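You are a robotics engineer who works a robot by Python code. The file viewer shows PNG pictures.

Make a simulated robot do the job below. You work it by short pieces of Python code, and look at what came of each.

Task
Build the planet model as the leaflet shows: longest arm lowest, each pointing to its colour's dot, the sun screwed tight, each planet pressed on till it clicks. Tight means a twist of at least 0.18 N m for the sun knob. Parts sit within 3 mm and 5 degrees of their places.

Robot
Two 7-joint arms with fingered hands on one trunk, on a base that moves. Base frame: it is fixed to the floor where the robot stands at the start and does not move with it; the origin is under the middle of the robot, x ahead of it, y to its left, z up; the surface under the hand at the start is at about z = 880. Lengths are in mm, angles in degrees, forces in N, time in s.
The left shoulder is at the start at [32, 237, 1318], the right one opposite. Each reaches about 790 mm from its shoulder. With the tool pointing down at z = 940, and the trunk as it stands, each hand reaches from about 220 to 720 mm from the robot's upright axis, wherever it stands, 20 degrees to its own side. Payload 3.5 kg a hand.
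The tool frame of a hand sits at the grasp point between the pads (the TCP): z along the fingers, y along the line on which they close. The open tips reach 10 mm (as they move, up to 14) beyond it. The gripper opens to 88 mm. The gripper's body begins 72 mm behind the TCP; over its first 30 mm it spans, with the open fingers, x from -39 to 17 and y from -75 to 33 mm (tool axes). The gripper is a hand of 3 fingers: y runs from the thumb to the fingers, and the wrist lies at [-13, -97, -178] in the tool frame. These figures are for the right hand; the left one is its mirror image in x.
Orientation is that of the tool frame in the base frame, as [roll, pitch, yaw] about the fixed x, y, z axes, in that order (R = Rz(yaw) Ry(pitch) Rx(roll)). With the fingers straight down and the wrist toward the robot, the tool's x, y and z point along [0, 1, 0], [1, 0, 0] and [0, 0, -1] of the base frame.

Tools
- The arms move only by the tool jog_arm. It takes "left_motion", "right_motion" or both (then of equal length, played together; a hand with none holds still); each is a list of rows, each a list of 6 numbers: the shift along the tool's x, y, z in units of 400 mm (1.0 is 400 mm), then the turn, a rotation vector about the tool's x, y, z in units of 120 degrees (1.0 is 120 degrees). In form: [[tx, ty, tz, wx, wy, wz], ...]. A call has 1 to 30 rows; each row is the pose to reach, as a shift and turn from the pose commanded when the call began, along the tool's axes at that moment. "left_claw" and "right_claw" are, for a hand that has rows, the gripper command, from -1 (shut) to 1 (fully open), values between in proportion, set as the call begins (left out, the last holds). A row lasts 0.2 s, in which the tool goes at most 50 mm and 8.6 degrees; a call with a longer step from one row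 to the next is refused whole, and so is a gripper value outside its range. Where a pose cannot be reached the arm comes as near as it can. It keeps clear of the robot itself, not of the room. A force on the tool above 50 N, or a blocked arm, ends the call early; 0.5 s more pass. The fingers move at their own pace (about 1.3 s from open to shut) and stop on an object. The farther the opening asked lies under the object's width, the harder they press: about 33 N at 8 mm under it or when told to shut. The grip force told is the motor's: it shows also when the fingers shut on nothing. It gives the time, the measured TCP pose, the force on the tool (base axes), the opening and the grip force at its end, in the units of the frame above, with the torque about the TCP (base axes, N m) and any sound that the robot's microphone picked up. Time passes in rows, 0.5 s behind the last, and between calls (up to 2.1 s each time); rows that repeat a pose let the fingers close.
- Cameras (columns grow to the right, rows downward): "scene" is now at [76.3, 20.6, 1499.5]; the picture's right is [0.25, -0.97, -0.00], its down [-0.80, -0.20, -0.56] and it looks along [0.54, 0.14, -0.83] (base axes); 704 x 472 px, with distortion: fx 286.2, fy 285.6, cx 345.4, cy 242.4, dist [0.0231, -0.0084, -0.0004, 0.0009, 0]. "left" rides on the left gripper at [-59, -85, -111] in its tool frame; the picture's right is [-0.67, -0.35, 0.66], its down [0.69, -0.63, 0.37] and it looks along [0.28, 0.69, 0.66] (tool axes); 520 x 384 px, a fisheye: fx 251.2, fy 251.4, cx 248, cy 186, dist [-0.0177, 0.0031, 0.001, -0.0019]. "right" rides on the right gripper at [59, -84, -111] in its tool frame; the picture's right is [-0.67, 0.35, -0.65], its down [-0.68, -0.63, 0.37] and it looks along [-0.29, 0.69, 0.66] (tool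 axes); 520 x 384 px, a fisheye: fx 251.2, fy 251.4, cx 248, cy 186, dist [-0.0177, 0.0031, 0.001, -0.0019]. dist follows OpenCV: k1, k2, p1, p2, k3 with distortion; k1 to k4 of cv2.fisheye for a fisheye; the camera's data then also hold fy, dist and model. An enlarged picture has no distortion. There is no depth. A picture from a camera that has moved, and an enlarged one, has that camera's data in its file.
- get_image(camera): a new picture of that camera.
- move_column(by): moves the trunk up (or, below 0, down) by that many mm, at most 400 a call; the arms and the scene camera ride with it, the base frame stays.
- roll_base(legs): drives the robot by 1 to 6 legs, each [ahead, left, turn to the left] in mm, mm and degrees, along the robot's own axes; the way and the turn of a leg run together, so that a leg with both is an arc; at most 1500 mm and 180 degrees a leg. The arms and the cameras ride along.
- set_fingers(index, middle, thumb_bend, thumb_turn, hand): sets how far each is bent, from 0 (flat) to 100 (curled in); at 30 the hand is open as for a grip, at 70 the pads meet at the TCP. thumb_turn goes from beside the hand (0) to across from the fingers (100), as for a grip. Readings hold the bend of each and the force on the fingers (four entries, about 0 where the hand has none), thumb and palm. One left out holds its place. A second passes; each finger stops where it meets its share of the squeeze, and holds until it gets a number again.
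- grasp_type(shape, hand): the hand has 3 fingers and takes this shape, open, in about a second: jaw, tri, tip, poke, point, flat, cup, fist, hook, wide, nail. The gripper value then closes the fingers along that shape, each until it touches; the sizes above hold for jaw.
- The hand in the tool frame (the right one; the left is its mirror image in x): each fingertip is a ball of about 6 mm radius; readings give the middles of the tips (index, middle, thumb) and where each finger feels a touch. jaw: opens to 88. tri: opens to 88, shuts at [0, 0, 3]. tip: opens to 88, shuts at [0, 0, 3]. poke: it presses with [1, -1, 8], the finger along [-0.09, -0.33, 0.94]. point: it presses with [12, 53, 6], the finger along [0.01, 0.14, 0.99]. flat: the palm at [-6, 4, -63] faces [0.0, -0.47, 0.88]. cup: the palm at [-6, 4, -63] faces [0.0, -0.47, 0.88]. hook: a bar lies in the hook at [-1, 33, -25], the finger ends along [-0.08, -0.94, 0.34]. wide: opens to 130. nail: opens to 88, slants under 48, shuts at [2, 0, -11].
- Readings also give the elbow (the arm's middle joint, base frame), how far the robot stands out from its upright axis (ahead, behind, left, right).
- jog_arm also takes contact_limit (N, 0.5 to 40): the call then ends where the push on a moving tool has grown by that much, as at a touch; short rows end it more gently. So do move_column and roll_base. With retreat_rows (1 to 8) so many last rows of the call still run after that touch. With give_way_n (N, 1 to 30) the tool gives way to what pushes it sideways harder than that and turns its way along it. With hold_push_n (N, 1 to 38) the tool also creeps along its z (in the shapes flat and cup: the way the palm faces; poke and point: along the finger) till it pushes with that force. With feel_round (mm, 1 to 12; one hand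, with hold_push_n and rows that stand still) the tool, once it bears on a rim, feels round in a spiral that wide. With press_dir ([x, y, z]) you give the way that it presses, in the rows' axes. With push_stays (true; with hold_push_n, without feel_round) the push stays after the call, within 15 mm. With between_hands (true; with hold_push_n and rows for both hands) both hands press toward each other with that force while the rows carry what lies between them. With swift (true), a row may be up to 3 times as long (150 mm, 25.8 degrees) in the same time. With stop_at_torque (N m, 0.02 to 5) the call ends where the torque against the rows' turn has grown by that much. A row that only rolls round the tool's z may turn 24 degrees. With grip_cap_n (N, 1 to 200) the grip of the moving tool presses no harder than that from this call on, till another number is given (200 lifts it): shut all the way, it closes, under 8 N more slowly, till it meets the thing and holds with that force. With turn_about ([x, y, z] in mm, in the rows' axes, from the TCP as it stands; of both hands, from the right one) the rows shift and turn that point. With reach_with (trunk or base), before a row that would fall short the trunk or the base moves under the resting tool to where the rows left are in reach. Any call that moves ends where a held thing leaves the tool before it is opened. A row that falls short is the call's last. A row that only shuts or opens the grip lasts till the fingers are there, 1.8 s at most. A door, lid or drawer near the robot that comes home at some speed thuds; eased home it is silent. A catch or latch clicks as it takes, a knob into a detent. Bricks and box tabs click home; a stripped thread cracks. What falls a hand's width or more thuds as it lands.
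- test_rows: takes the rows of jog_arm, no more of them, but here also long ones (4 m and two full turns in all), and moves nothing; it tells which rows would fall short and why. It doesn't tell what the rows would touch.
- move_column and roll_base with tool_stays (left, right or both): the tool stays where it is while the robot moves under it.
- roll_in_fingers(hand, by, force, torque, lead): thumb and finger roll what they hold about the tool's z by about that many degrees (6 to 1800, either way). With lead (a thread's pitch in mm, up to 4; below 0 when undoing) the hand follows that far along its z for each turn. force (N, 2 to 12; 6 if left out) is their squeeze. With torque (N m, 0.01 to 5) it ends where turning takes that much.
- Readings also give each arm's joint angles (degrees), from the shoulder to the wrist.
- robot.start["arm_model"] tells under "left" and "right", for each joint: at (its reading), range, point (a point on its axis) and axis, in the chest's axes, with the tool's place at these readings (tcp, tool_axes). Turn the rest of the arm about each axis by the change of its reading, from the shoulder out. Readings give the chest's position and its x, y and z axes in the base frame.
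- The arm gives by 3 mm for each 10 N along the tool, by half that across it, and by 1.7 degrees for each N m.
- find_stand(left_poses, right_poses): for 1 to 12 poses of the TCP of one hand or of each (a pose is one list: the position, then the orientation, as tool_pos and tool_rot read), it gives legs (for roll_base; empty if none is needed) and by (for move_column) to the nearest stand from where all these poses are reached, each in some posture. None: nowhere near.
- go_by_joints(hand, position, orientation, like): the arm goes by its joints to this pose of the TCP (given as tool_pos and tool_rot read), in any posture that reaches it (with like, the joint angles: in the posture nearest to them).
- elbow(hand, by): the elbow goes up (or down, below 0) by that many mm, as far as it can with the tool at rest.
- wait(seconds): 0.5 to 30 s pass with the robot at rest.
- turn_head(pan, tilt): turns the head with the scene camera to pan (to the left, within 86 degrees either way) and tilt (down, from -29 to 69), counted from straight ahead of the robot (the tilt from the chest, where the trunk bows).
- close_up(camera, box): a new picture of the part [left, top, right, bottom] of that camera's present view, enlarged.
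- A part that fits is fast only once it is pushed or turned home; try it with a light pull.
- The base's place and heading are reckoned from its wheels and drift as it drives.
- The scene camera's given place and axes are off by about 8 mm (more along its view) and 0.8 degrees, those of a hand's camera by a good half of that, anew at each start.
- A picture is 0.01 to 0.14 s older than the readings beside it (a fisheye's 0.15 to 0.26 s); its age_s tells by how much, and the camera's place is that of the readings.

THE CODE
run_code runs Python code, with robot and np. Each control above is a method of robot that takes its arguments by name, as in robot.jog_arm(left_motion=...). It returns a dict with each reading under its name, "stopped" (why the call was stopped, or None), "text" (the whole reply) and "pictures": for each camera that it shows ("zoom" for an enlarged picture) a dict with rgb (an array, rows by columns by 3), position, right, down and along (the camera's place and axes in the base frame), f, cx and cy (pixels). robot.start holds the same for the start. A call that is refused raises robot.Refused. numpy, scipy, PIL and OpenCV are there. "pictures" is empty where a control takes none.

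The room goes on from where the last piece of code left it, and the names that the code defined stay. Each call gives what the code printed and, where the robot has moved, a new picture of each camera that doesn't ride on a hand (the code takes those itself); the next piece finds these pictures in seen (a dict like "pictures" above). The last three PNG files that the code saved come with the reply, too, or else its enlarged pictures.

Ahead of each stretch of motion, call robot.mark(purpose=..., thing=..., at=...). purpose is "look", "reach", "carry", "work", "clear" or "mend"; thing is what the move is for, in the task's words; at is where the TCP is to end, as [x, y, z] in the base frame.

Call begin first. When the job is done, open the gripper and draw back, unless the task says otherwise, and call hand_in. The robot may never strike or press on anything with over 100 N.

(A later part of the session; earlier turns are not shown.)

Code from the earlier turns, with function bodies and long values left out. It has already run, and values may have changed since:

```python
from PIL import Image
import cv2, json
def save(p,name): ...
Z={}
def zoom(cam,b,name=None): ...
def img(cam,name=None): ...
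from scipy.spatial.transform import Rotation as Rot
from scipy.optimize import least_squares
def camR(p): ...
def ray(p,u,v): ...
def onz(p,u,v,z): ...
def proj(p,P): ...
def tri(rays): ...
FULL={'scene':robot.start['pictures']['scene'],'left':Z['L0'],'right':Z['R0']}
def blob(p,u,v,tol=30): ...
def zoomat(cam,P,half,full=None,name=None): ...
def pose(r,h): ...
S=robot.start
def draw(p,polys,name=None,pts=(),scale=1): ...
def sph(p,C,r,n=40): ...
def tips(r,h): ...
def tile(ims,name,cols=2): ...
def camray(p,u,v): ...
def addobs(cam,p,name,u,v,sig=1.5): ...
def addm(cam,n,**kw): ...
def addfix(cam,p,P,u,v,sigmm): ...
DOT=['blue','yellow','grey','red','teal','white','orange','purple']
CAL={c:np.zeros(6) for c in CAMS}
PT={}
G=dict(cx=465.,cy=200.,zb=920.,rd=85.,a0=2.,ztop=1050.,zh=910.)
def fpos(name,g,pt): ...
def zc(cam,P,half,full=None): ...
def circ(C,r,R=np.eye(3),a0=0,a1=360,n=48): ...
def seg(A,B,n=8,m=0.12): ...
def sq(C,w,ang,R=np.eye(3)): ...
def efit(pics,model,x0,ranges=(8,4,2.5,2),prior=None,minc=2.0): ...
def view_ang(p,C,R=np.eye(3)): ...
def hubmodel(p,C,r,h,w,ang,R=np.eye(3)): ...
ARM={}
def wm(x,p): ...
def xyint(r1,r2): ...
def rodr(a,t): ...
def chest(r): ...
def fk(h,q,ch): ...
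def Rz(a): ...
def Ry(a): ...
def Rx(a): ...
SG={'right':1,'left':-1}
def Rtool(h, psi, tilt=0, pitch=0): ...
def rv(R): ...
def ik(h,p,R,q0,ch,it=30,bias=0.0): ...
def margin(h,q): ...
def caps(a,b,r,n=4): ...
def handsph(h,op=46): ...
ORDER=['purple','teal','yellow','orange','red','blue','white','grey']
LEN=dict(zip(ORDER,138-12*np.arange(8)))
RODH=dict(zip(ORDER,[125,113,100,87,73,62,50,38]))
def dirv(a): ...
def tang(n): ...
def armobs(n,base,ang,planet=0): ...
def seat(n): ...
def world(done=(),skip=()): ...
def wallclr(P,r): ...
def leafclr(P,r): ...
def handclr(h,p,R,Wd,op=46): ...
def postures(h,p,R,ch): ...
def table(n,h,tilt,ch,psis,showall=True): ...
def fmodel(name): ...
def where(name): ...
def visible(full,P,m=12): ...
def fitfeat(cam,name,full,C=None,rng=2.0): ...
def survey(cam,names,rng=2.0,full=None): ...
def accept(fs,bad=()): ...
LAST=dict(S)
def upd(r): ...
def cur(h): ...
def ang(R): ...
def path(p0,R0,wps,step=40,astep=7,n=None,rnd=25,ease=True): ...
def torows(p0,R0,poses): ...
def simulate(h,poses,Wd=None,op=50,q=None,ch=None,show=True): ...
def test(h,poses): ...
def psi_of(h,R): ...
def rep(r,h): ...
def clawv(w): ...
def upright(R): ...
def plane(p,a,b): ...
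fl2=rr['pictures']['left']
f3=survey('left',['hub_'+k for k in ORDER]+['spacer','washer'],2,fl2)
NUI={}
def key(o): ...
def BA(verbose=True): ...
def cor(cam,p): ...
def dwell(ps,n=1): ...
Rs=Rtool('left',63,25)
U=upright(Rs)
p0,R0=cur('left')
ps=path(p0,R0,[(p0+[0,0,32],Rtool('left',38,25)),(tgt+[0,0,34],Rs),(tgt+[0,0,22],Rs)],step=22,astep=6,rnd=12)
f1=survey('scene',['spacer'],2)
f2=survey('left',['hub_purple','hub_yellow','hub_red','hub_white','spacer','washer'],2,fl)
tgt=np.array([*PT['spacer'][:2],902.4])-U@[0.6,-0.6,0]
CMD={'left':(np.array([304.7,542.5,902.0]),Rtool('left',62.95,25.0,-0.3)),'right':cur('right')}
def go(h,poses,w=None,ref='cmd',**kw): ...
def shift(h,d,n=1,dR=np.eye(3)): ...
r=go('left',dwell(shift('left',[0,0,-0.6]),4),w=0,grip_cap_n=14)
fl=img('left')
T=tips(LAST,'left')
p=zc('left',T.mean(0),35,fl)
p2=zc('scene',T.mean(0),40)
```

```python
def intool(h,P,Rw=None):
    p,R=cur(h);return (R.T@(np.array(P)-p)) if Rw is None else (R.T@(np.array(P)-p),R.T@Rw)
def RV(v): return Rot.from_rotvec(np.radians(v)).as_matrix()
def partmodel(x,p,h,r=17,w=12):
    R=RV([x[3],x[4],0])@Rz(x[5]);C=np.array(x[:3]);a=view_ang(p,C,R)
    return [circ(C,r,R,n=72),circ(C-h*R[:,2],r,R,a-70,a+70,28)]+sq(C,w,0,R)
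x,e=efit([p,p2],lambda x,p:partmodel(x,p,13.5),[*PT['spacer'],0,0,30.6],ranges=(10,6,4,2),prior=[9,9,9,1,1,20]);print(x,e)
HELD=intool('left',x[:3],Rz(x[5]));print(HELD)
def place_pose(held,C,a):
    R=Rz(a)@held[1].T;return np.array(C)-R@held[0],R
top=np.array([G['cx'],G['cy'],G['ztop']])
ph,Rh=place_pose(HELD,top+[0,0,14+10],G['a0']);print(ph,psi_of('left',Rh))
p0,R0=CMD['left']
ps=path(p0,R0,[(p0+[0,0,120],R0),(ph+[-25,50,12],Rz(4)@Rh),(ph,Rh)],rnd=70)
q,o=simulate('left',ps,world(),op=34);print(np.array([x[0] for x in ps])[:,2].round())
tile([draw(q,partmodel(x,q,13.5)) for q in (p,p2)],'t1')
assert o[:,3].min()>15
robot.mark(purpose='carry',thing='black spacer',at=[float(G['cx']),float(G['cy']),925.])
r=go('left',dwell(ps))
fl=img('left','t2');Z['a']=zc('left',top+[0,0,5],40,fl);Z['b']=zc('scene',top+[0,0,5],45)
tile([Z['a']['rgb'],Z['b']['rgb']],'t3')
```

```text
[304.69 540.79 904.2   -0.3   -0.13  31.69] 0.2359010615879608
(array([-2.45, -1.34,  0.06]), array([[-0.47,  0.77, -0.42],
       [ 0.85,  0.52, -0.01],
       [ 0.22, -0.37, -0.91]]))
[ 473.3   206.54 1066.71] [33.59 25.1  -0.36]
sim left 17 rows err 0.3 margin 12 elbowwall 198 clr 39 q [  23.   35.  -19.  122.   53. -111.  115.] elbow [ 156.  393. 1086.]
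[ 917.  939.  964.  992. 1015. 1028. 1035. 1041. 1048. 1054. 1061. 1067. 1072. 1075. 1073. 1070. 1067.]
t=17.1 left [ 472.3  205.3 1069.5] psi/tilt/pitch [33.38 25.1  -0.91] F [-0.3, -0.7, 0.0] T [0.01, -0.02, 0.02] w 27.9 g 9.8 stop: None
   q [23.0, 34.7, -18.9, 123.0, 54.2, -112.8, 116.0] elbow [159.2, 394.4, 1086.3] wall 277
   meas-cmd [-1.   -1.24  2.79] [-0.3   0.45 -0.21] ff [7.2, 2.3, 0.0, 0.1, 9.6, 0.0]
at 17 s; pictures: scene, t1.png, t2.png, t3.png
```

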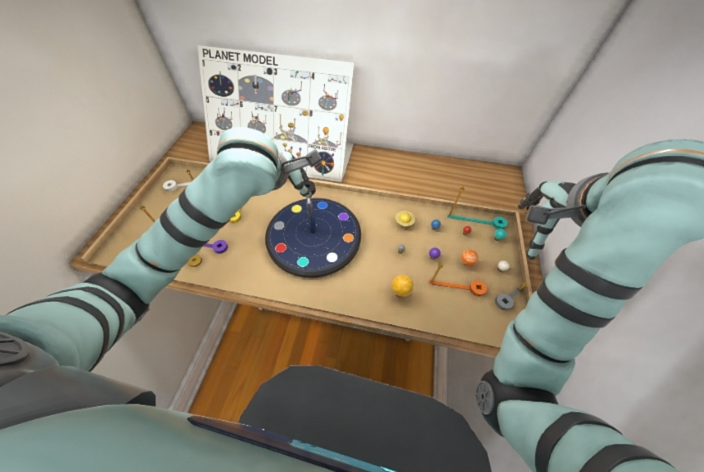

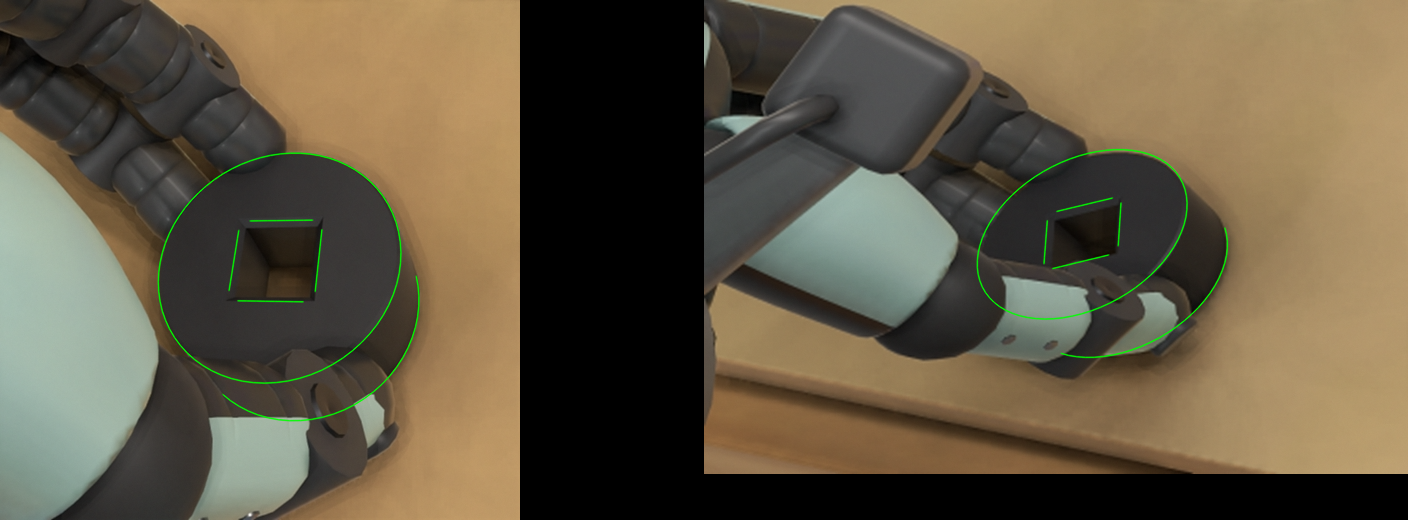

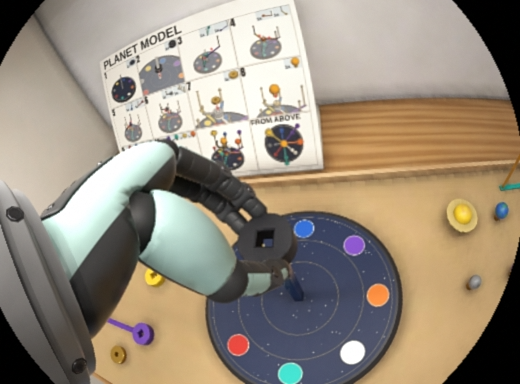

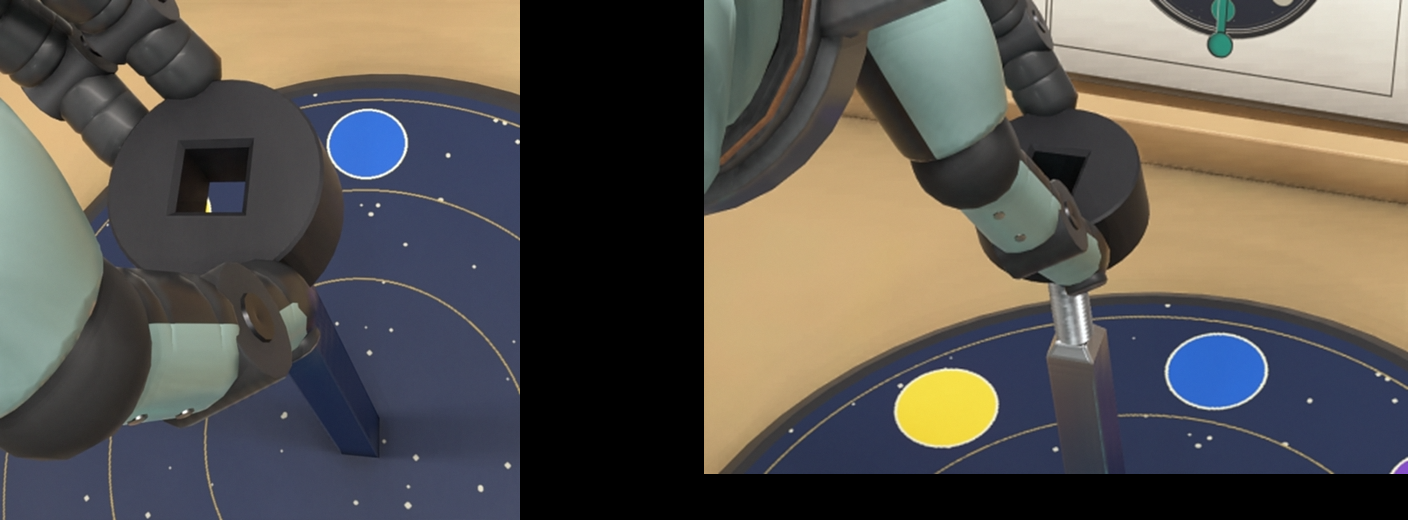

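```python
fsn=img('scene')
f2=survey('left',['dot_blue','dot_purple','dot_orange','dot_white','dot_red','hub_purple','pl_grey','pl_blue'],2,fl)
f1=survey('scene',['dot_'+k for k in DOT],1,fsn)
tile([f['im'] for f in f2+f1],'t1',8)
accept(f1);accept(f2);BA()
top=np.array([G['cx'],G['cy'],G['ztop']])
pc,Rc=cur('left');C0=pc+Rc@HELD[0]
pa=zc('left',C0-[0,0,5],27,fl);pb=zc('scene',C0-[0,0,5],30,fsn)
for pics in ([pa],[pa,pb]):
    x,e=efit(pics,lambda x,p:partmodel(x,p,x[6],17,x[7]),[*C0,0,0,G['a0'],14,12],ranges=(14,10,6,4,2),prior=[9,9,9,3,3,20,1,1]);print(x,e,'off',x[:3]-top,'exp',C0-top)
tile([draw(q,partmodel(x,q,x[6],17,x[7])) for q in (pa,pb)],'t2')
```

```text
left dot_blue d=-0.1,-1.4 r=13.01 e=0.04; left dot_purple d=-0.2,-1.2 r=13.09 e=0.02; left dot_orange d=-0.3,-0.9 r=12.99 e=0.02; left dot_white d=-0.3,-0.7 r=13.04 e=0.03; left dot_red d=0.1,-1.1 r=13.05 e=0.02; left hub_purple d=0.3,-1.3 r=17.01 e=0.00; left pl_grey d=-0.2,-0.8 r=8.91 e=0.02; left pl_blue d=-0.1,-1.5 r=11.86 e=0.01; 
scene dot_blue d=-0.3,-0.0 r=12.99 e=0.01; scene dot_yellow d=-0.3,-0.0 r=13.03 e=0.00; scene dot_grey d=-0.3,0.0 r=12.96 e=0.04; scene dot_red d=-0.3,0.1 r=13.02 e=0.00; scene dot_teal d=-0.3,0.1 r=12.98 e=0.03; scene dot_white d=-0.3,0.0 r=13.03 e=0.01; scene dot_orange d=-0.3,0.1 r=12.94 e=0.04; scene dot_purple d=-0.3,0.0 r=13.03 e=0.02; 
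scene [-2.65  0.79 13.99  0.03  0.35 -0.38] [1.24 1.35 1.36 0.11 0.09 0.09]
left [-3.69 -3.02  4.66 -0.11 -0.26  0.14] [0.94 0.82 1.11 0.1  0.12 0.11]
right [3.69 1.1  3.31 0.01 0.06 0.21] [1.25 1.17 1.39 0.18 0.18 0.16]
{'cx': (473.25, 1.03), 'cy': (204.09, 0.78), 'zb': (912.04, 1.0), 'rd': (89.09, 0.19), 'a0': (2.37, 0.11), 'ztop': (1043.74, 1.06), 'zh': (901.11, 0.89)}
rms 0.28 [('left', None, 1.1), ('right', None, 0.9), ('left', None, 0.7), ('left', None, 0.7), ('left', 'hub_white', 0.7)]
[ 471.89  203.24 1069.68   -3.32    2.17    2.02   13.51   12.27] 0.2916034420101232 off [-1.36 -0.85 25.94] exp [-0.82 -1.39 26.77]
[ 471.27  202.99 1069.43   -2.81   -2.42    1.46   12.69   10.31] 0.25743991415882506 off [-1.97 -1.1  25.69] exp [-0.82 -1.39 26.77]
at 17 s; pictures: t1.png, t2.png
```

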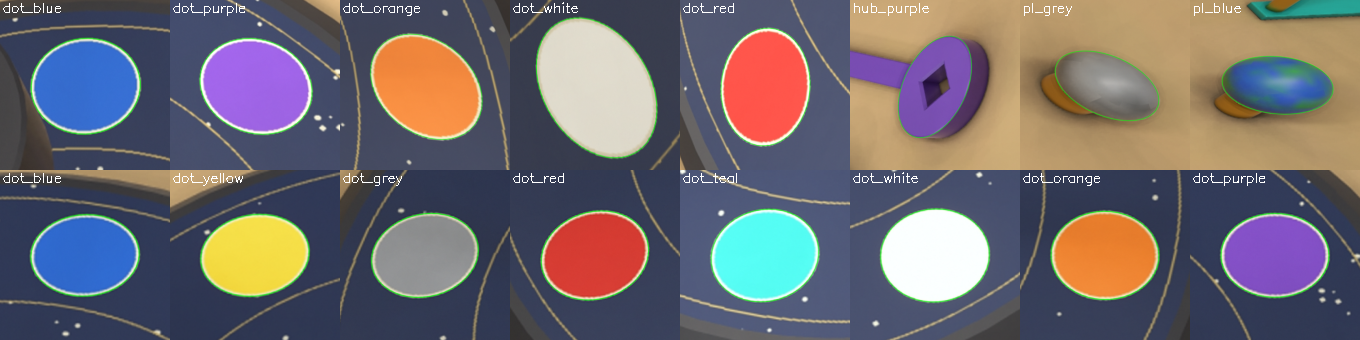

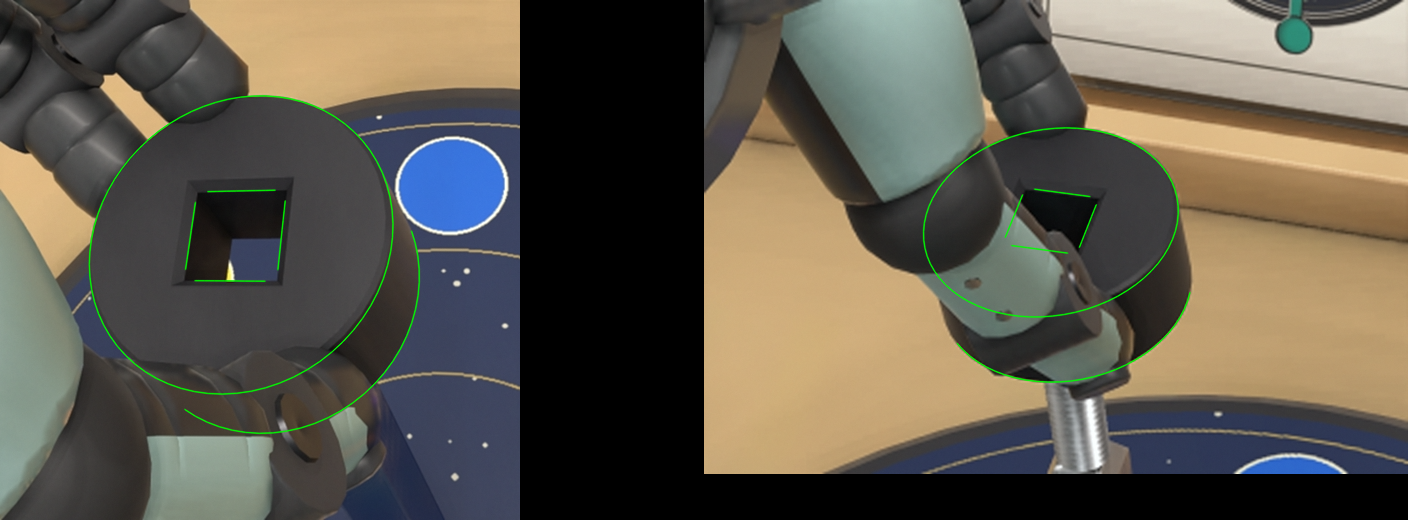

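```python
def partmodel(x,p,h,wo=12.3,wi=10.4,dc=1.0,r=17.0,c=0.5,inner=True):
    R=RV([x[3],x[4],0])@Rz(x[5]);C=np.array(x[:3]);a=view_ang(p,C,R);n=R[:,2]
    L=[circ(C-c*n,r,R,a+95,a+265,40),circ(C-(h-c)*n,r,R,a-70,a+70,28)]
    for s in (-1,1):
        d=C-p['position'];D=np.linalg.norm(d-n*(d@n));b=a+s*np.degrees(np.arccos(r/D))
        E=C+R@dirv(b)*r;L.append(seg(E-c*n,E-(h-c)*n,6))
    if p['cam']!='scene':
        L.append(circ(C,r-c,R,a-80,a+80,30))
    L+=sq(C,wo,0,R)
    if inner: L+=[s for k,s in enumerate(sq(C-dc*n,wi,0,R)) if np.cos(np.radians(90*(k+1)-a))<0.3]
    return L
for pics in ([pa],[pa,pb]):
    x,e=efit(pics,lambda x,p:partmodel(x,p,*x[6:10]),[471.6,203.1,1069.8,-2,0,2,14,12.3,10.4,1],ranges=(6,4,3,2,2),prior=[9,9,9,3,3,20,1,1,1,1]);print(x,e,'off',x[:3]-top,'exp',C0-top)
tile([draw(q,partmodel(x,q,*x[6:10]),scale=1.5) for q in (pa,pb)],'t2')
```

```text
[ 471.07  202.63 1071.34   -2.68    1.63    2.28   13.34   12.04   10.57    1.35] 0.25650780902902703 off [-2.18 -1.46 27.6 ] exp [-0.82 -1.39 26.77]
[ 471.44  203.16 1070.     -3.39   -1.5     1.57   13.99   12.38   10.14    0.77] 0.20050663976124397 off [-1.81 -0.93 26.26] exp [-0.82 -1.39 26.77]
at 17 s; pictures: none, as the robot has not moved
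```

```python
tile([draw(q,partmodel(x,q,*x[6:10]),scale=1.5) for q in (pa,pb)],'t1')
# compare with the view at the grasp: did it shift in the hand?
print(p['raw']['f'],pa['raw']['f'])
def rewarp(src,dst):
    Ks=np.array([[src['f'],0,src['cx']],[0,src['f'],src['cy']],[0,0,1]]);Kd=np.array([[dst['f'],0,dst['cx']],[0,dst['f'],dst['cy']],[0,0,1]])
    return cv2.warpPerspective(src['rgb'],Kd@np.linalg.inv(Ks),dst['rgb'].shape[1::-1])
a=rewarp(p,pa).mean(2);b=pa['rgb'].mean(2)
Image.fromarray(cv2.resize(np.clip(np.stack([a,b,b],2)*2.2,0,255).astype(np.uint8),None,fx=1.5,fy=1.5)).save('t3.png')
```

```text
1051.3 1326.2
at 17 s; pictures: t3.png
```

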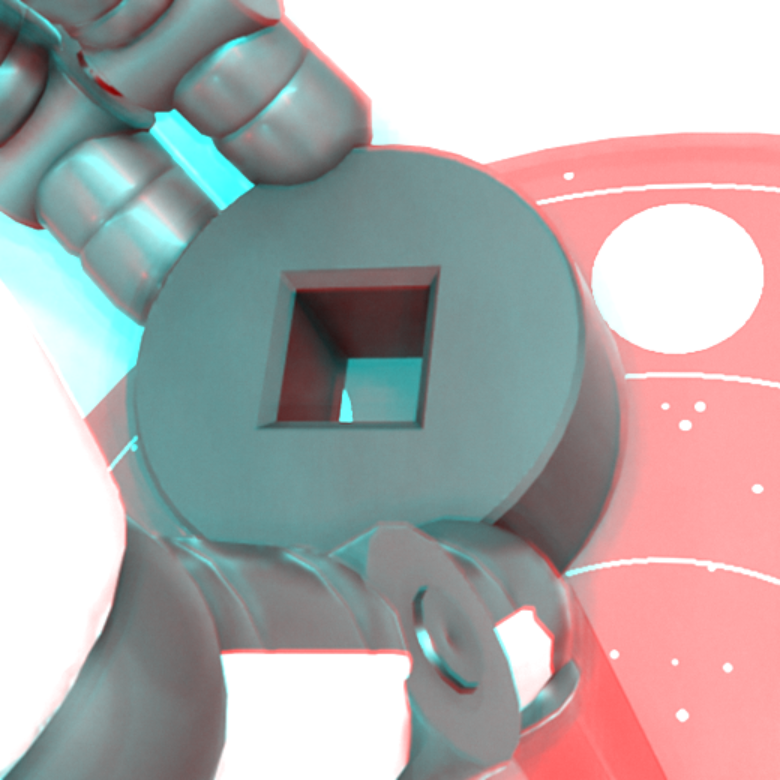

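```python
HELD=intool('left',[471.45,203.1,1070.0],RV([-2.7,-0.3,0])@Rz(1.9))
ph,Rh=place_pose(HELD,top+[0,0,14+2.5],G['a0'])
r=go('left',dwell(path(*cur('left'),[(ph,Rh)],n=3)),ref='meas')
def register(cam,names,full=None,rng=1.5,show=False):
    """correct this picture's own pose error on known features"""
    full=full or img(cam);fc=cor(cam,full)
    fs=[fitfeat(cam,n,full,rng=rng) for n in names if visible(fc,where(n))]
    fs=[f for f in fs if f['e']<0.12 and abs(f['x'][2]-fmodel(f['name'])[1])<0.35]
    k=(cam,tuple(np.round(full['position'],1)));R=camR(full);o=np.array(full['position'])
    D=np.array([camray(f['p']['raw'],*f['uv']) for f in fs]);P=np.array([where(f['name']) for f in fs])
    sn=np.array([.4,.4,.4,.05,.05,.05] if cam=='scene' else [.8,.8,.8,.2,.2,.2])
    def res(nu):
        e=CAL[cam]+nu;c=Rot.from_rotvec(-np.radians(e[3:])).apply((P-o)@R-e[:3]);c/=np.linalg.norm(c,axis=1)[:,None]
        return np.concatenate([((c-D)/0.0005).ravel(),nu/sn])
    r=least_squares(res,np.zeros(6),loss='soft_l1',f_scale=1.5);NUI[k]=r.x
    e=np.linalg.norm(res(r.x)[:-6].reshape(-1,3),axis=1)
    print('reg',cam,r.x,{f['name'][4:]:round(float(v),1) for f,v in zip(fs,e)})
    if show: tile([f['im'] for f in fs],'reg',8)
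    return full,fs
DOTS=['dot_'+k for k in DOT]
def partpose(h):
    p,R=cur(h);return p+R@HELD[0],R@HELD[1]
def xof(C,R):
    n=R[:,2];v=np.degrees(np.cross([0,0,1],n));R2=RV(v).T@R
    return [*C,v[0],v[1],np.degrees(np.arctan2(R2[1,0],R2[0,0]))]
fl,_=register('left',['dot_blue','dot_purple','dot_orange','dot_white','dot_red']);fsn,_=register('scene',DOTS)
C0,Rp=partpose('left');pa=zc('left',C0-[0,0,5],27,fl);pb=zc('scene',C0-[0,0,10],30,fsn)
x,e=efit([pa,pb],lambda x,p:partmodel(x,p,14,12.3,10.3,0.9),xof(C0,Rp),ranges=(8,6,4,3,2),prior=[9,9,9,2,2,20]);print(x,e,'off',x[:3]-top,'exp',C0-top)
tile([draw(q,partmodel(x,q,14)+[circ(top,4)]) for q in (pa,pb)],'t2')
```

```text
t=18.0 left [ 473.4  207.5 1060.1] psi/tilt/pitch [33.72 22.8   0.28] F [0.2, 0.1, -0.3] T [-0.03, 0.0, 0.03] w 27.9 g 9.6 stop: None
   q [23.4, 34.3, -20.6, 121.9, 52.1, -113.5, 115.7] elbow [159.6, 390.2, 1084.9] wall 281
   meas-cmd [-1.76 -0.12  3.03] [-0.43  0.43 -0.35] ff [7.1, 2.3, 0.0, 0.1, 9.5, 0.0]
reg left [ 0.08  0.26 -0.62 -0.09  0.11 -0.09] {'blue': 0.0, 'purple': 0.5, 'orange': 0.2, 'white': 0.5, 'red': 0.3}
reg scene [-0.03 -0.01 -0.02  0.   -0.    0.  ] {'blue': 0.1, 'yellow': 0.0, 'grey': 0.0, 'red': 0.2, 'teal': 0.1, 'white': 0.1, 'orange': 0.1, 'purple': 0.1}
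[ 472.75  204.64 1060.34    0.81   -0.19    2.45] 0.4660055466936691 off [-0.5   0.55 16.6 ] exp [-0.68  1.18 16.77]
at 18 s; pictures: scene, t2.png
```

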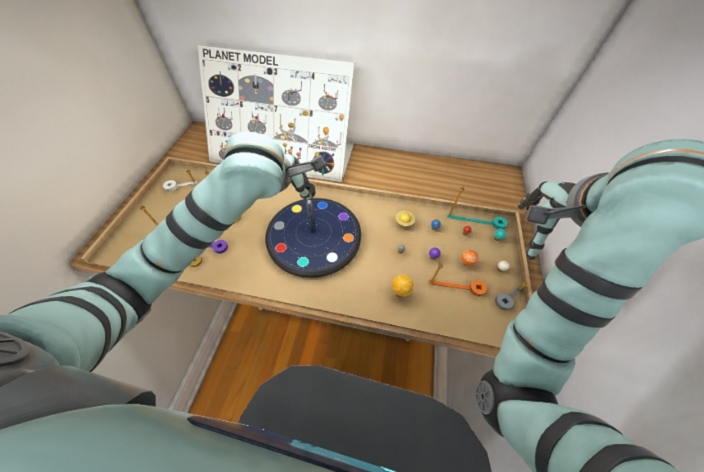

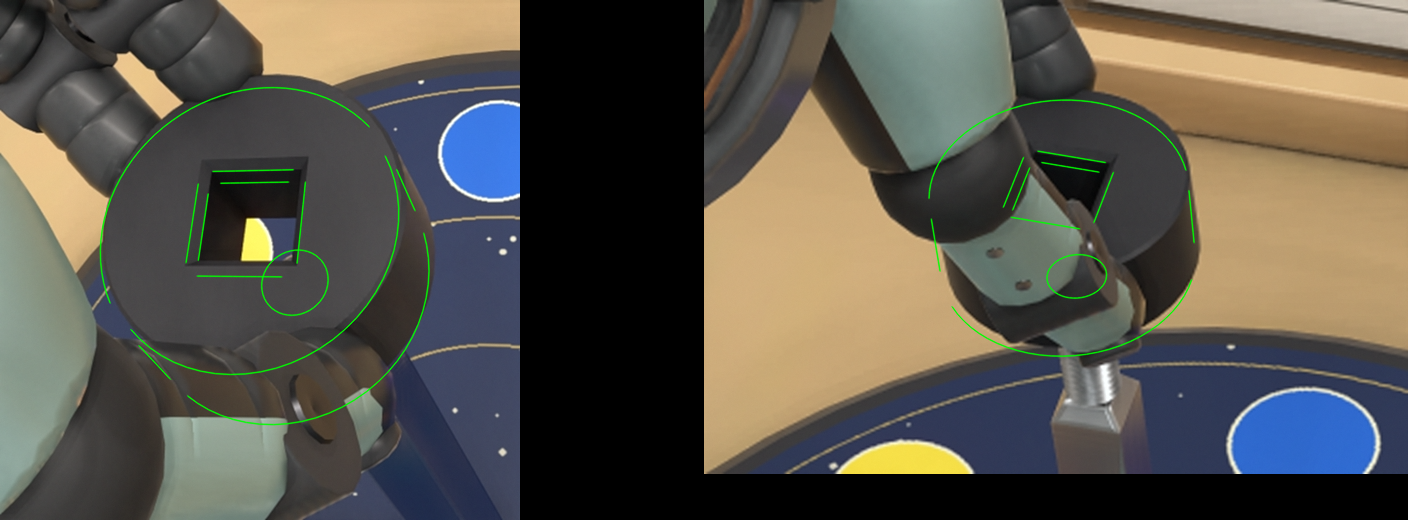

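```python
def camintool(h,full,r=None):
    p,R=pose(r or LAST,h);return R.T@(np.array(full['position'])-p),R.T@camR(full)
a0,Ra0=camintool('left',FULL['left'],S);a1,Ra1=camintool('left',fl);print(a0,a1,ang(Ra0.T@Ra1))
print(camintool('right',FULL['right'],S)[0],camintool('right',img('right'))[0])
print(fk('left',np.array(LAST['left_joint angles']),chest(LAST))[0],cur('left')[0])
def pfit(pics,x0,h,**kw):
    x=np.array(x0,float)
    y,e=efit(pics,lambda y,p:partmodel([*y,*x[3:]],p,h,**kw)[:4],x[:3],ranges=(24,16,10,6,4),prior=[9,9,9]);x[:3]=y
    return efit(pics,lambda x,p:partmodel(x,p,h,**kw),x,ranges=(5,4,3,2),prior=[9,9,9,2,2,20])
x,e=pfit([pa,pb],xof(C0,Rp),14);print(x,e,'off',x[:3]-top,'exp',C0-top)
tile([draw(q,partmodel(x,q,14)+[circ(top,4)]) for q in (pa,pb)],'t2')
```

```text
[ -59.54  -86.99 -109.39] [ -60.67  -84.38 -110.43] 0.21022612502951174
[  60.76  -85.18 -109.26] [  61.26  -84.88 -109.41]
[ 471.92  205.62 1062.24] [ 473.4  207.5 1060.1]
[ 473.67  204.39 1061.15    0.11   -1.09    2.07] 0.35163686442285347 off [ 0.43  0.3  17.41] exp [-0.68  1.18 16.77]
at 18 s; pictures: t2.png
```

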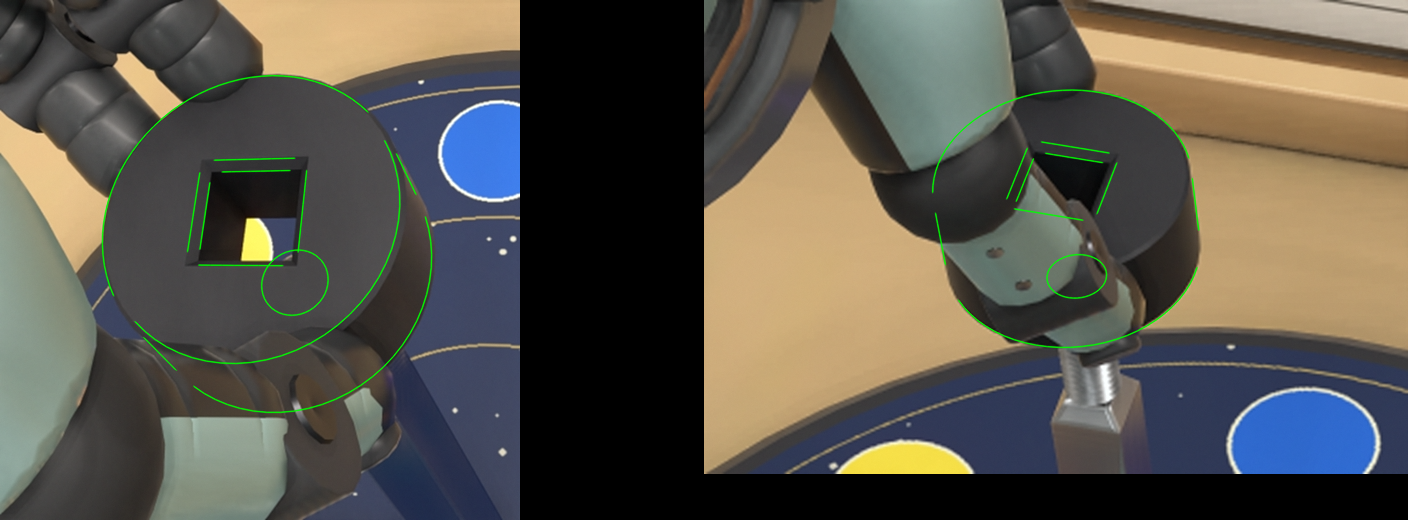

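```python
def Rof(x): return RV([x[3],x[4],0])@Rz(x[5])
def target(h,x,C,a,tiltgain=1.0):
    """commanded pose that brings the part seen at x to place C, heading a"""
    pc,Rc=CMD[h];dR=Rz(a-x[5])@RV([-x[3]*tiltgain,-x[4]*tiltgain,0])
    return np.array(C)+dR@(pc-np.array(x[:3])),dR@Rc
pt,Rt=target('left',x,top+[0,0,15.5],G['a0'],0.6)
ps=[(pt,Rt)]+path(pt,Rt,[(pt+[0,0,-75],Rt)],step=8,ease=False)
r=go('left',ps,contact_limit=4)
fl=img('left');fsn=img('scene')
tile([zc('left',top+[0,0,-35],55,fl)['rgb'],zc('scene',top+[0,0,-35],55,fsn)['rgb']],'t2')
```

```text
t=21.0 left [ 474.   206.1 1010.7] psi/tilt/pitch [34.32 22.5  -0.18] F [1.5, -1.0, -1.6] T [-0.02, 0.01, -0.03] w 26.5 g 14.2 stop: stopped in row 9 (left hand): the force on the tool changed by as much as was asked; the commanded pose now lies on the row's line, as far along as the tool got
   q [19.2, 34.2, -24.4, 117.6, 43.0, -102.5, 112.4] elbow [137.4, 392.9, 1075.0] wall 278
   meas-cmd [0. 0. 0.] [0. 0. 0.] ff [10.2, 4.2, 0.0, 0.0, 12.1, 0.0]
at 21 s; pictures: scene, t2.png
```

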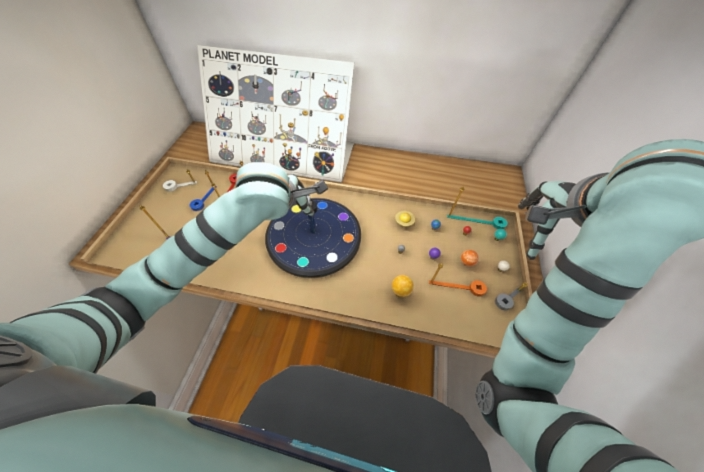

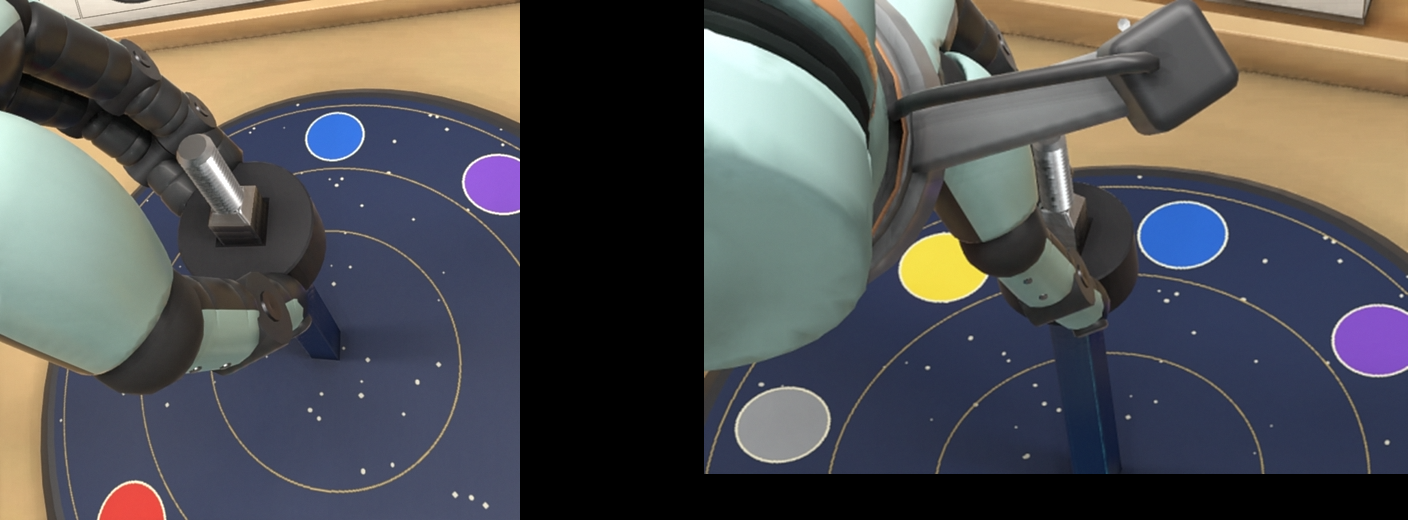

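```python
CMD['left']=(np.array([pt[0],pt[1],1010.7]),Rt);print(CMD['left'][0],psi_of('left',Rt))
fl,_=register('left',['dot_blue','dot_purple','dot_orange','dot_white','dot_red'],fl);fsn,_=register('scene',['dot_'+k for k in ['grey','red','teal','white','orange','purple','blue']],fsn)
C0=top+[0,0,-32];pa2=zc('left',C0-[0,0,5],27,fl)
x2,e=pfit([pa2],[*C0,0,0,2.4],14);print(x2,e,x2[:3]-top)
a=rewarp(pa,pa2).mean(2);b=pa2['rgb'].mean(2)
tile([draw(pa2,partmodel(x2,pa2,14)+[circ(top,3)]),np.clip(np.stack([a,b,b],2)*2.2,0,255).astype(np.uint8)],'t1')
save(fl,'t2.png')
```

```text
[ 474.67  207.33 1010.7 ] [34.36 22.37  0.3 ]
reg left [ 0.17  0.01 -0.19 -0.06  0.07  0.07] {'blue': 0.1, 'purple': 0.2, 'orange': 0.5, 'white': 0.3, 'red': 0.2}
reg scene [-0.05 -0.03  0.01  0.   -0.01  0.  ] {'grey': 0.1, 'red': 0.1, 'teal': 0.2, 'white': 0.1, 'orange': 0.1, 'purple': 0.1, 'blue': 0.2}
[ 473.19  204.24 1010.57   -0.63    0.02    4.3 ] 0.24106980518918034 [ -0.06   0.15 -33.17]
at 21 s; pictures: t1.png, t2.png
```

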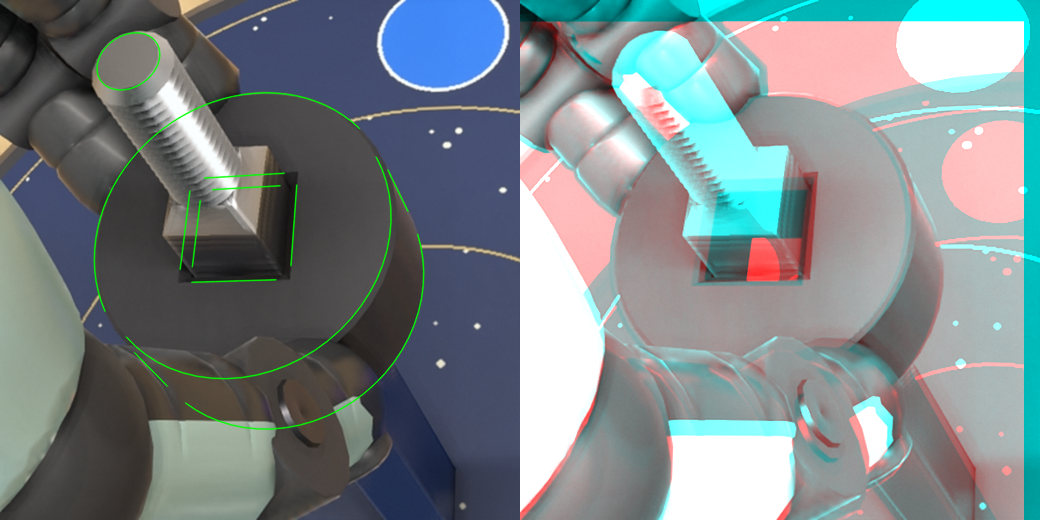

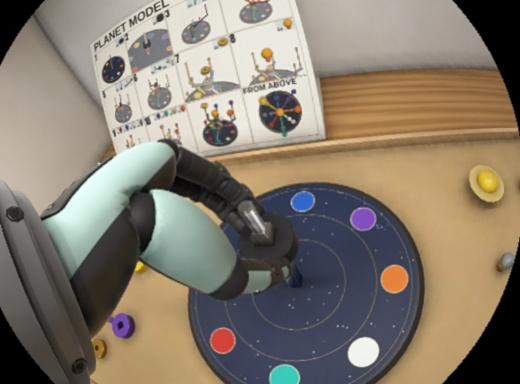

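```python
pc,Rc=CMD['left'];R1=Rz(-0.7)@Rc;p1=pc+[0.15,-0.1,-5]
ps=[(p1,R1)]+path(p1,R1,[(p1+[0,0,-79.8],R1)],step=8,ease=False)
r=go('left',dwell(ps),contact_limit=7)
fl=img('left');fsn=img('scene');C0=np.array([*top[:2],cur('left')[0][2]])
tile([zc('left',C0+[0,0,10],55,fl)['rgb'],zc('scene',C0+[0,0,30],80,fsn)['rgb']],'t2');save(fl,'t1.png')
```

```text
t=24.9 left [472.8 206.4 926.1] psi/tilt/pitch [33.6 22.6  0. ] F [2.8, 1.7, 1.3] T [0.03, 0.02, 0.01] w 26.8 g 14.1 stop: None
   q [15.3, 34.0, -31.3, 107.4, 29.2, -83.3, 108.7] elbow [115.0, 391.0, 1065.1] wall 278
   meas-cmd [-2.02 -0.83  0.2 ] [-0.35  0.12 -0.06] ff [11.0, 4.5, 0.0, 0.0, 11.9, 0.1]
at 25 s; pictures: scene, t2.png, t1.png
```

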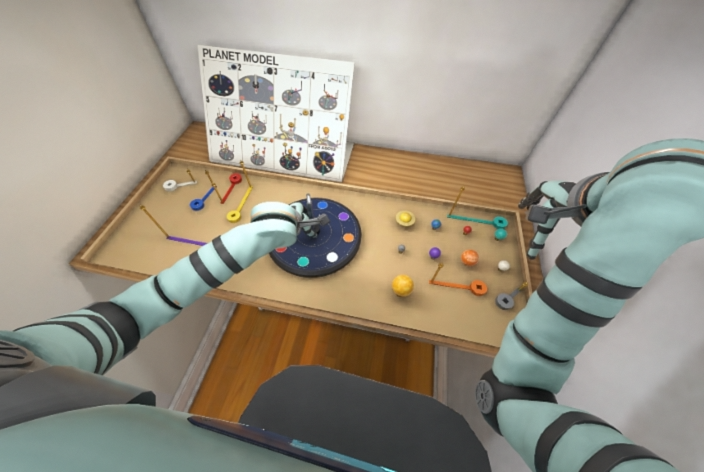

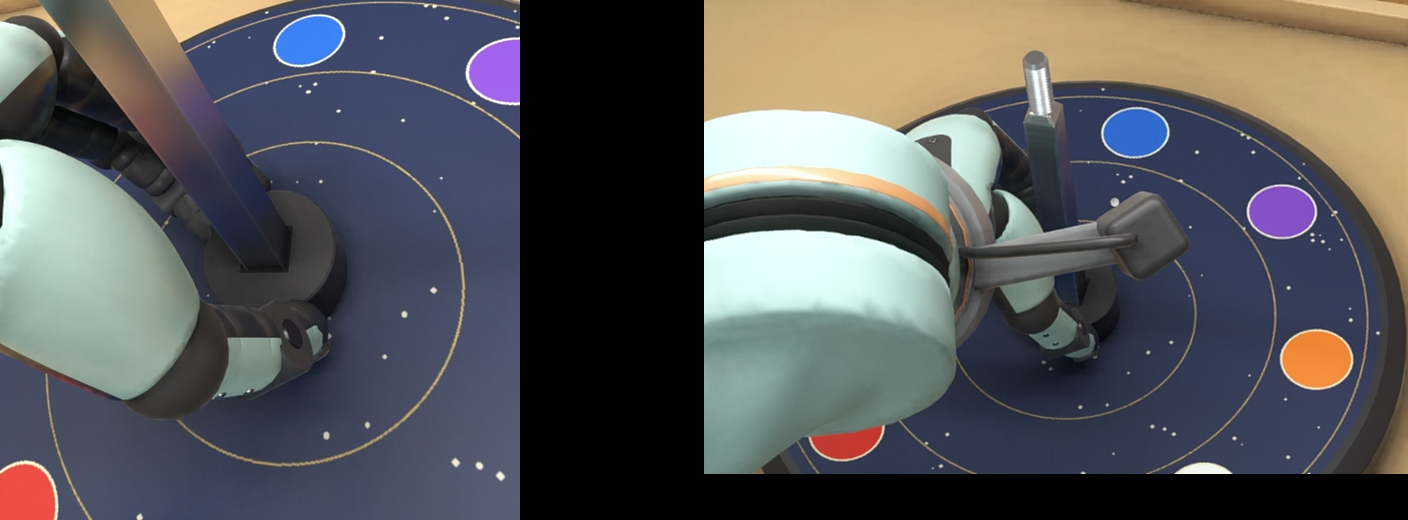

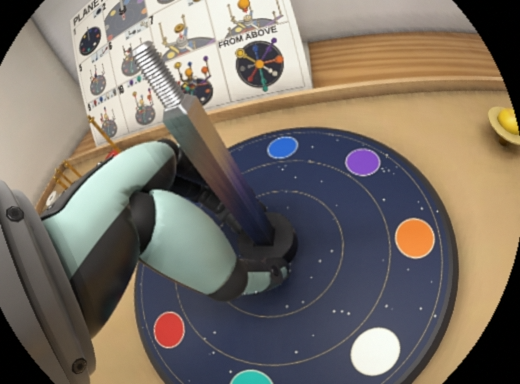

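```python
fl,_=register('left',['dot_blue','dot_purple','dot_orange','dot_white','dot_red'],fl)
C0=np.array([*top[:2],926.]);pa2=zc('left',C0-[0,0,5],27,fl)
x2,e=pfit([pa2],[*C0,0,0,2.4],14);print(x2,e,x2[:3]-[*top[:2],G['zb']+14])
for n in ORDER: ARM[n]['C']=PT['hub_'+n].copy()
ZF=G['zh']-11.8
def armmodel(n,C,R,p,bw=10,bt=3,L=None,H=None,parts='br'):
    """C top centre of the hub, R: x along the bar"""
    L=L or LEN[n];H=H or RODH[n];B=np.array(C)-R[:,2]*11.8;out=[]
    side=np.sign((p['position']-C)@R[:,1])
    if 'b' in parts:
        out+=[seg(B+R@[19,-side*bw/2,bt],B+R@[L-3,-side*bw/2,bt],14,0.02),seg(B+R@[19,side*bw/2,bt],B+R@[L-3,side*bw/2,bt],14,0.02),seg(B+R@[19,side*bw/2,0],B+R@[L-3,side*bw/2,0],14,0.02)]
    if 'r' in parts:
        E=B+R@[L,0,0];t=np.cross(E-p['position'],R[:,2]);t/=np.linalg.norm(t)
        out+=[seg(E+s*2.5*t+R[:,2]*8,E+s*2.5*t+R[:,2]*(H-14),16,0.02) for s in (-1,1)]
    return out
p=cor('left',f3[0]['p']);fo=cor('left',fl2)
Image.fromarray(draw(fo,armmodel('purple',ARM['purple']['C'],Rz(92.6),fo),scale=2.5)).save('t1.png')
def graspose(h,C,psi,tilt,zt):
    R=Rtool(h,psi,tilt);U=upright(R)
    return np.array([C[0],C[1],zt])-U@[0.9*(-SG[h])*-1*0-0.0,-1.0,0]*np.array([1,1,0]),R
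for psi in (33,40,101,110,120):
    Rg=Rtool('left',psi,22.5);pg=np.array([*ARM['purple']['C'][:2],901.5]);D=tang('purple')-92.6-360
    p0,R0=CMD['left'];Wd=world([],['purple'])
    ps=path(p0,R0,[(p0+dirv(124)*45+[0,0,45],R0),(pg+[0,0,50],Rg),(pg,Rg)]);print('psi',psi)
    q,o=simulate('left',ps,Wd)
    Rp=Rz(D)@Rg;ph=np.array([*top[:2],1065.])
    ps=path(pg,Rg,[(pg+[0,0,150],Rz(D*.2)@Rg),(ph,Rp),(np.array([*top[:2],938.]),Rp)]);simulate('left',ps,Wd,q=q)
```

```text
reg left [-0.87 -0.29  0.88 -0.07  0.09  0.02] {'blue': 0.6, 'purple': 0.4, 'orange': 0.3, 'white': 0.4, 'red': 0.2}
[472.88 203.91 928.59  -0.68  -0.14   1.9 ] 0.20019347337582288 [-0.37 -0.18  2.55]
psi 33
sim left 10 rows err 0.0 margin 25 elbowwall 154 clr 42 q [-11.  60. -14. 106.  38. -46.  87.] elbow [  -8.  496. 1148.]
sim left 29 rows err 0.2 margin 11 elbowwall 124 clr 46 q [  59.   24.  -43.   27.  135. -122.  -47.] elbow [ 299.  294. 1186.]
psi 40
sim left 10 rows err 0.0 margin 25 elbowwall 163 clr 44 q [-11.  56. -13. 108.  33. -53.  96.] elbow [ -11.  486. 1133.]
sim left 29 rows err 0.2 margin 14 elbowwall 123 clr 47 q [  55.   28.  -43.   36.  135. -116.  -41.] elbow [ 286.  320. 1176.]
psi 101
sim left 16 rows err 0.0 margin 19 elbowwall 245 clr 73 q [   0.   22.   -5.  106.   20. -118.  153.] elbow [  41.  350. 1027.]
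sim left 29 rows err 0.0 margin 13 elbowwall 217 clr 74 q [ 22.  31. -12.  84.  90. -83.   8.] elbow [ 157.  379. 1076.]
psi 110
sim left 18 rows err 0.3 margin 16 elbowwall 246 clr 68 q [   3.   15.   -1.  103.   15. -123.  156.] elbow [  58.  315. 1017.]
sim left 29 rows err 0.0 margin 13 elbowwall 244 clr 72 q [ 19.  27.  -8.  89.  81. -83.  17.] elbow [ 139.  366. 1060.]
psi 120
sim left 20 rows err 0.3 margin 13 elbowwall 246 clr 62 q [   7.    6.    6.   98.    7. -127.  159.] elbow [  79.  275. 1013.]
sim left 29 rows err 0.0 margin 14 elbowwall 277 clr 67 q [ 15.  22.  -5.  95.  70. -82.  26.] elbow [ 121.  348. 1044.]
at 25 s; pictures: t1.png
```

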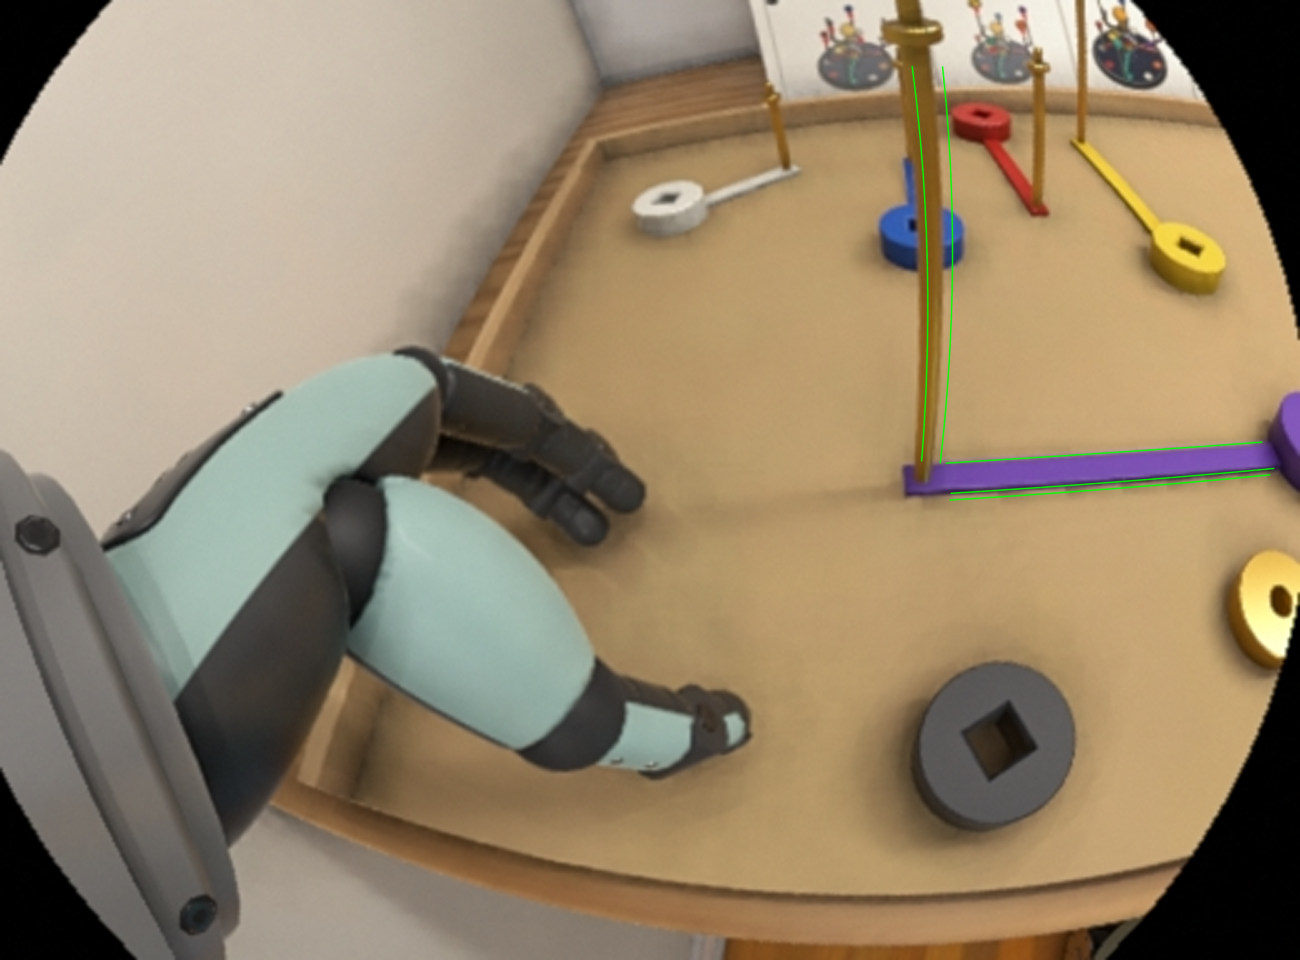

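```python
ims=[]
def rodtop(n,C,R,p,L,H):
    E=np.array(C)-R[:,2]*11.8+R@[L,0,H];a=view_ang(p,E,R)
    return [circ(E,5,R,a+90,a+270,12),circ(E-R[:,2]*2.5,5,R,a-80,a+80,12)]
fsn=img('scene')
for n in ['purple','teal','yellow','orange','blue','white']:
    A=ARM[n];C=A['C'];R=Rz(A['ang'])
    if n=='purple': pics=[cor('scene',Z['sl2']),cor('left',Z['ll1']),cor('left',Z['hhpurple']),cor('scene',Z['shpurple'])]
    else: pics=[zc('scene',C+dirv(A['ang'])*LEN[n]*t+[0,0,z],50,fsn) for t,z in ((0.3,0),(0.9,0),(1,RODH[n]*0.7))]
    x,e=efit(pics,lambda x,p:armmodel(n,C,Rz(x[0]),p,x[1],x[2],x[3]),[A['ang'],9,3,LEN[n]+1],ranges=(10,6,4,2,2));print(n,x,e)
    A['ang']=x[0]
    if n in('purple','teal'):
        for q in (pics[0],pics[-1]): ims.append(draw(q,armmodel(n,C,Rz(x[0]),q,x[1],x[2],x[3])))
tile(ims,'t1')
```

```text
purple [ 92.33   8.89   3.05 139.74] 0.2378371572188811
teal [ 92.28   8.72   2.82 126.79] 0.24925506883567983
yellow [  3.03   8.91   3.   114.67] 0.2493487044379285
orange [ 94.96   8.69   3.13 101.75] 0.24761113932263296
blue [-4.55 10.85  0.57 81.07] 0.28822896453201696
white [-58.16   8.97   2.34  64.37] 0.2527596690669832
at 25 s; pictures: t1.png
```

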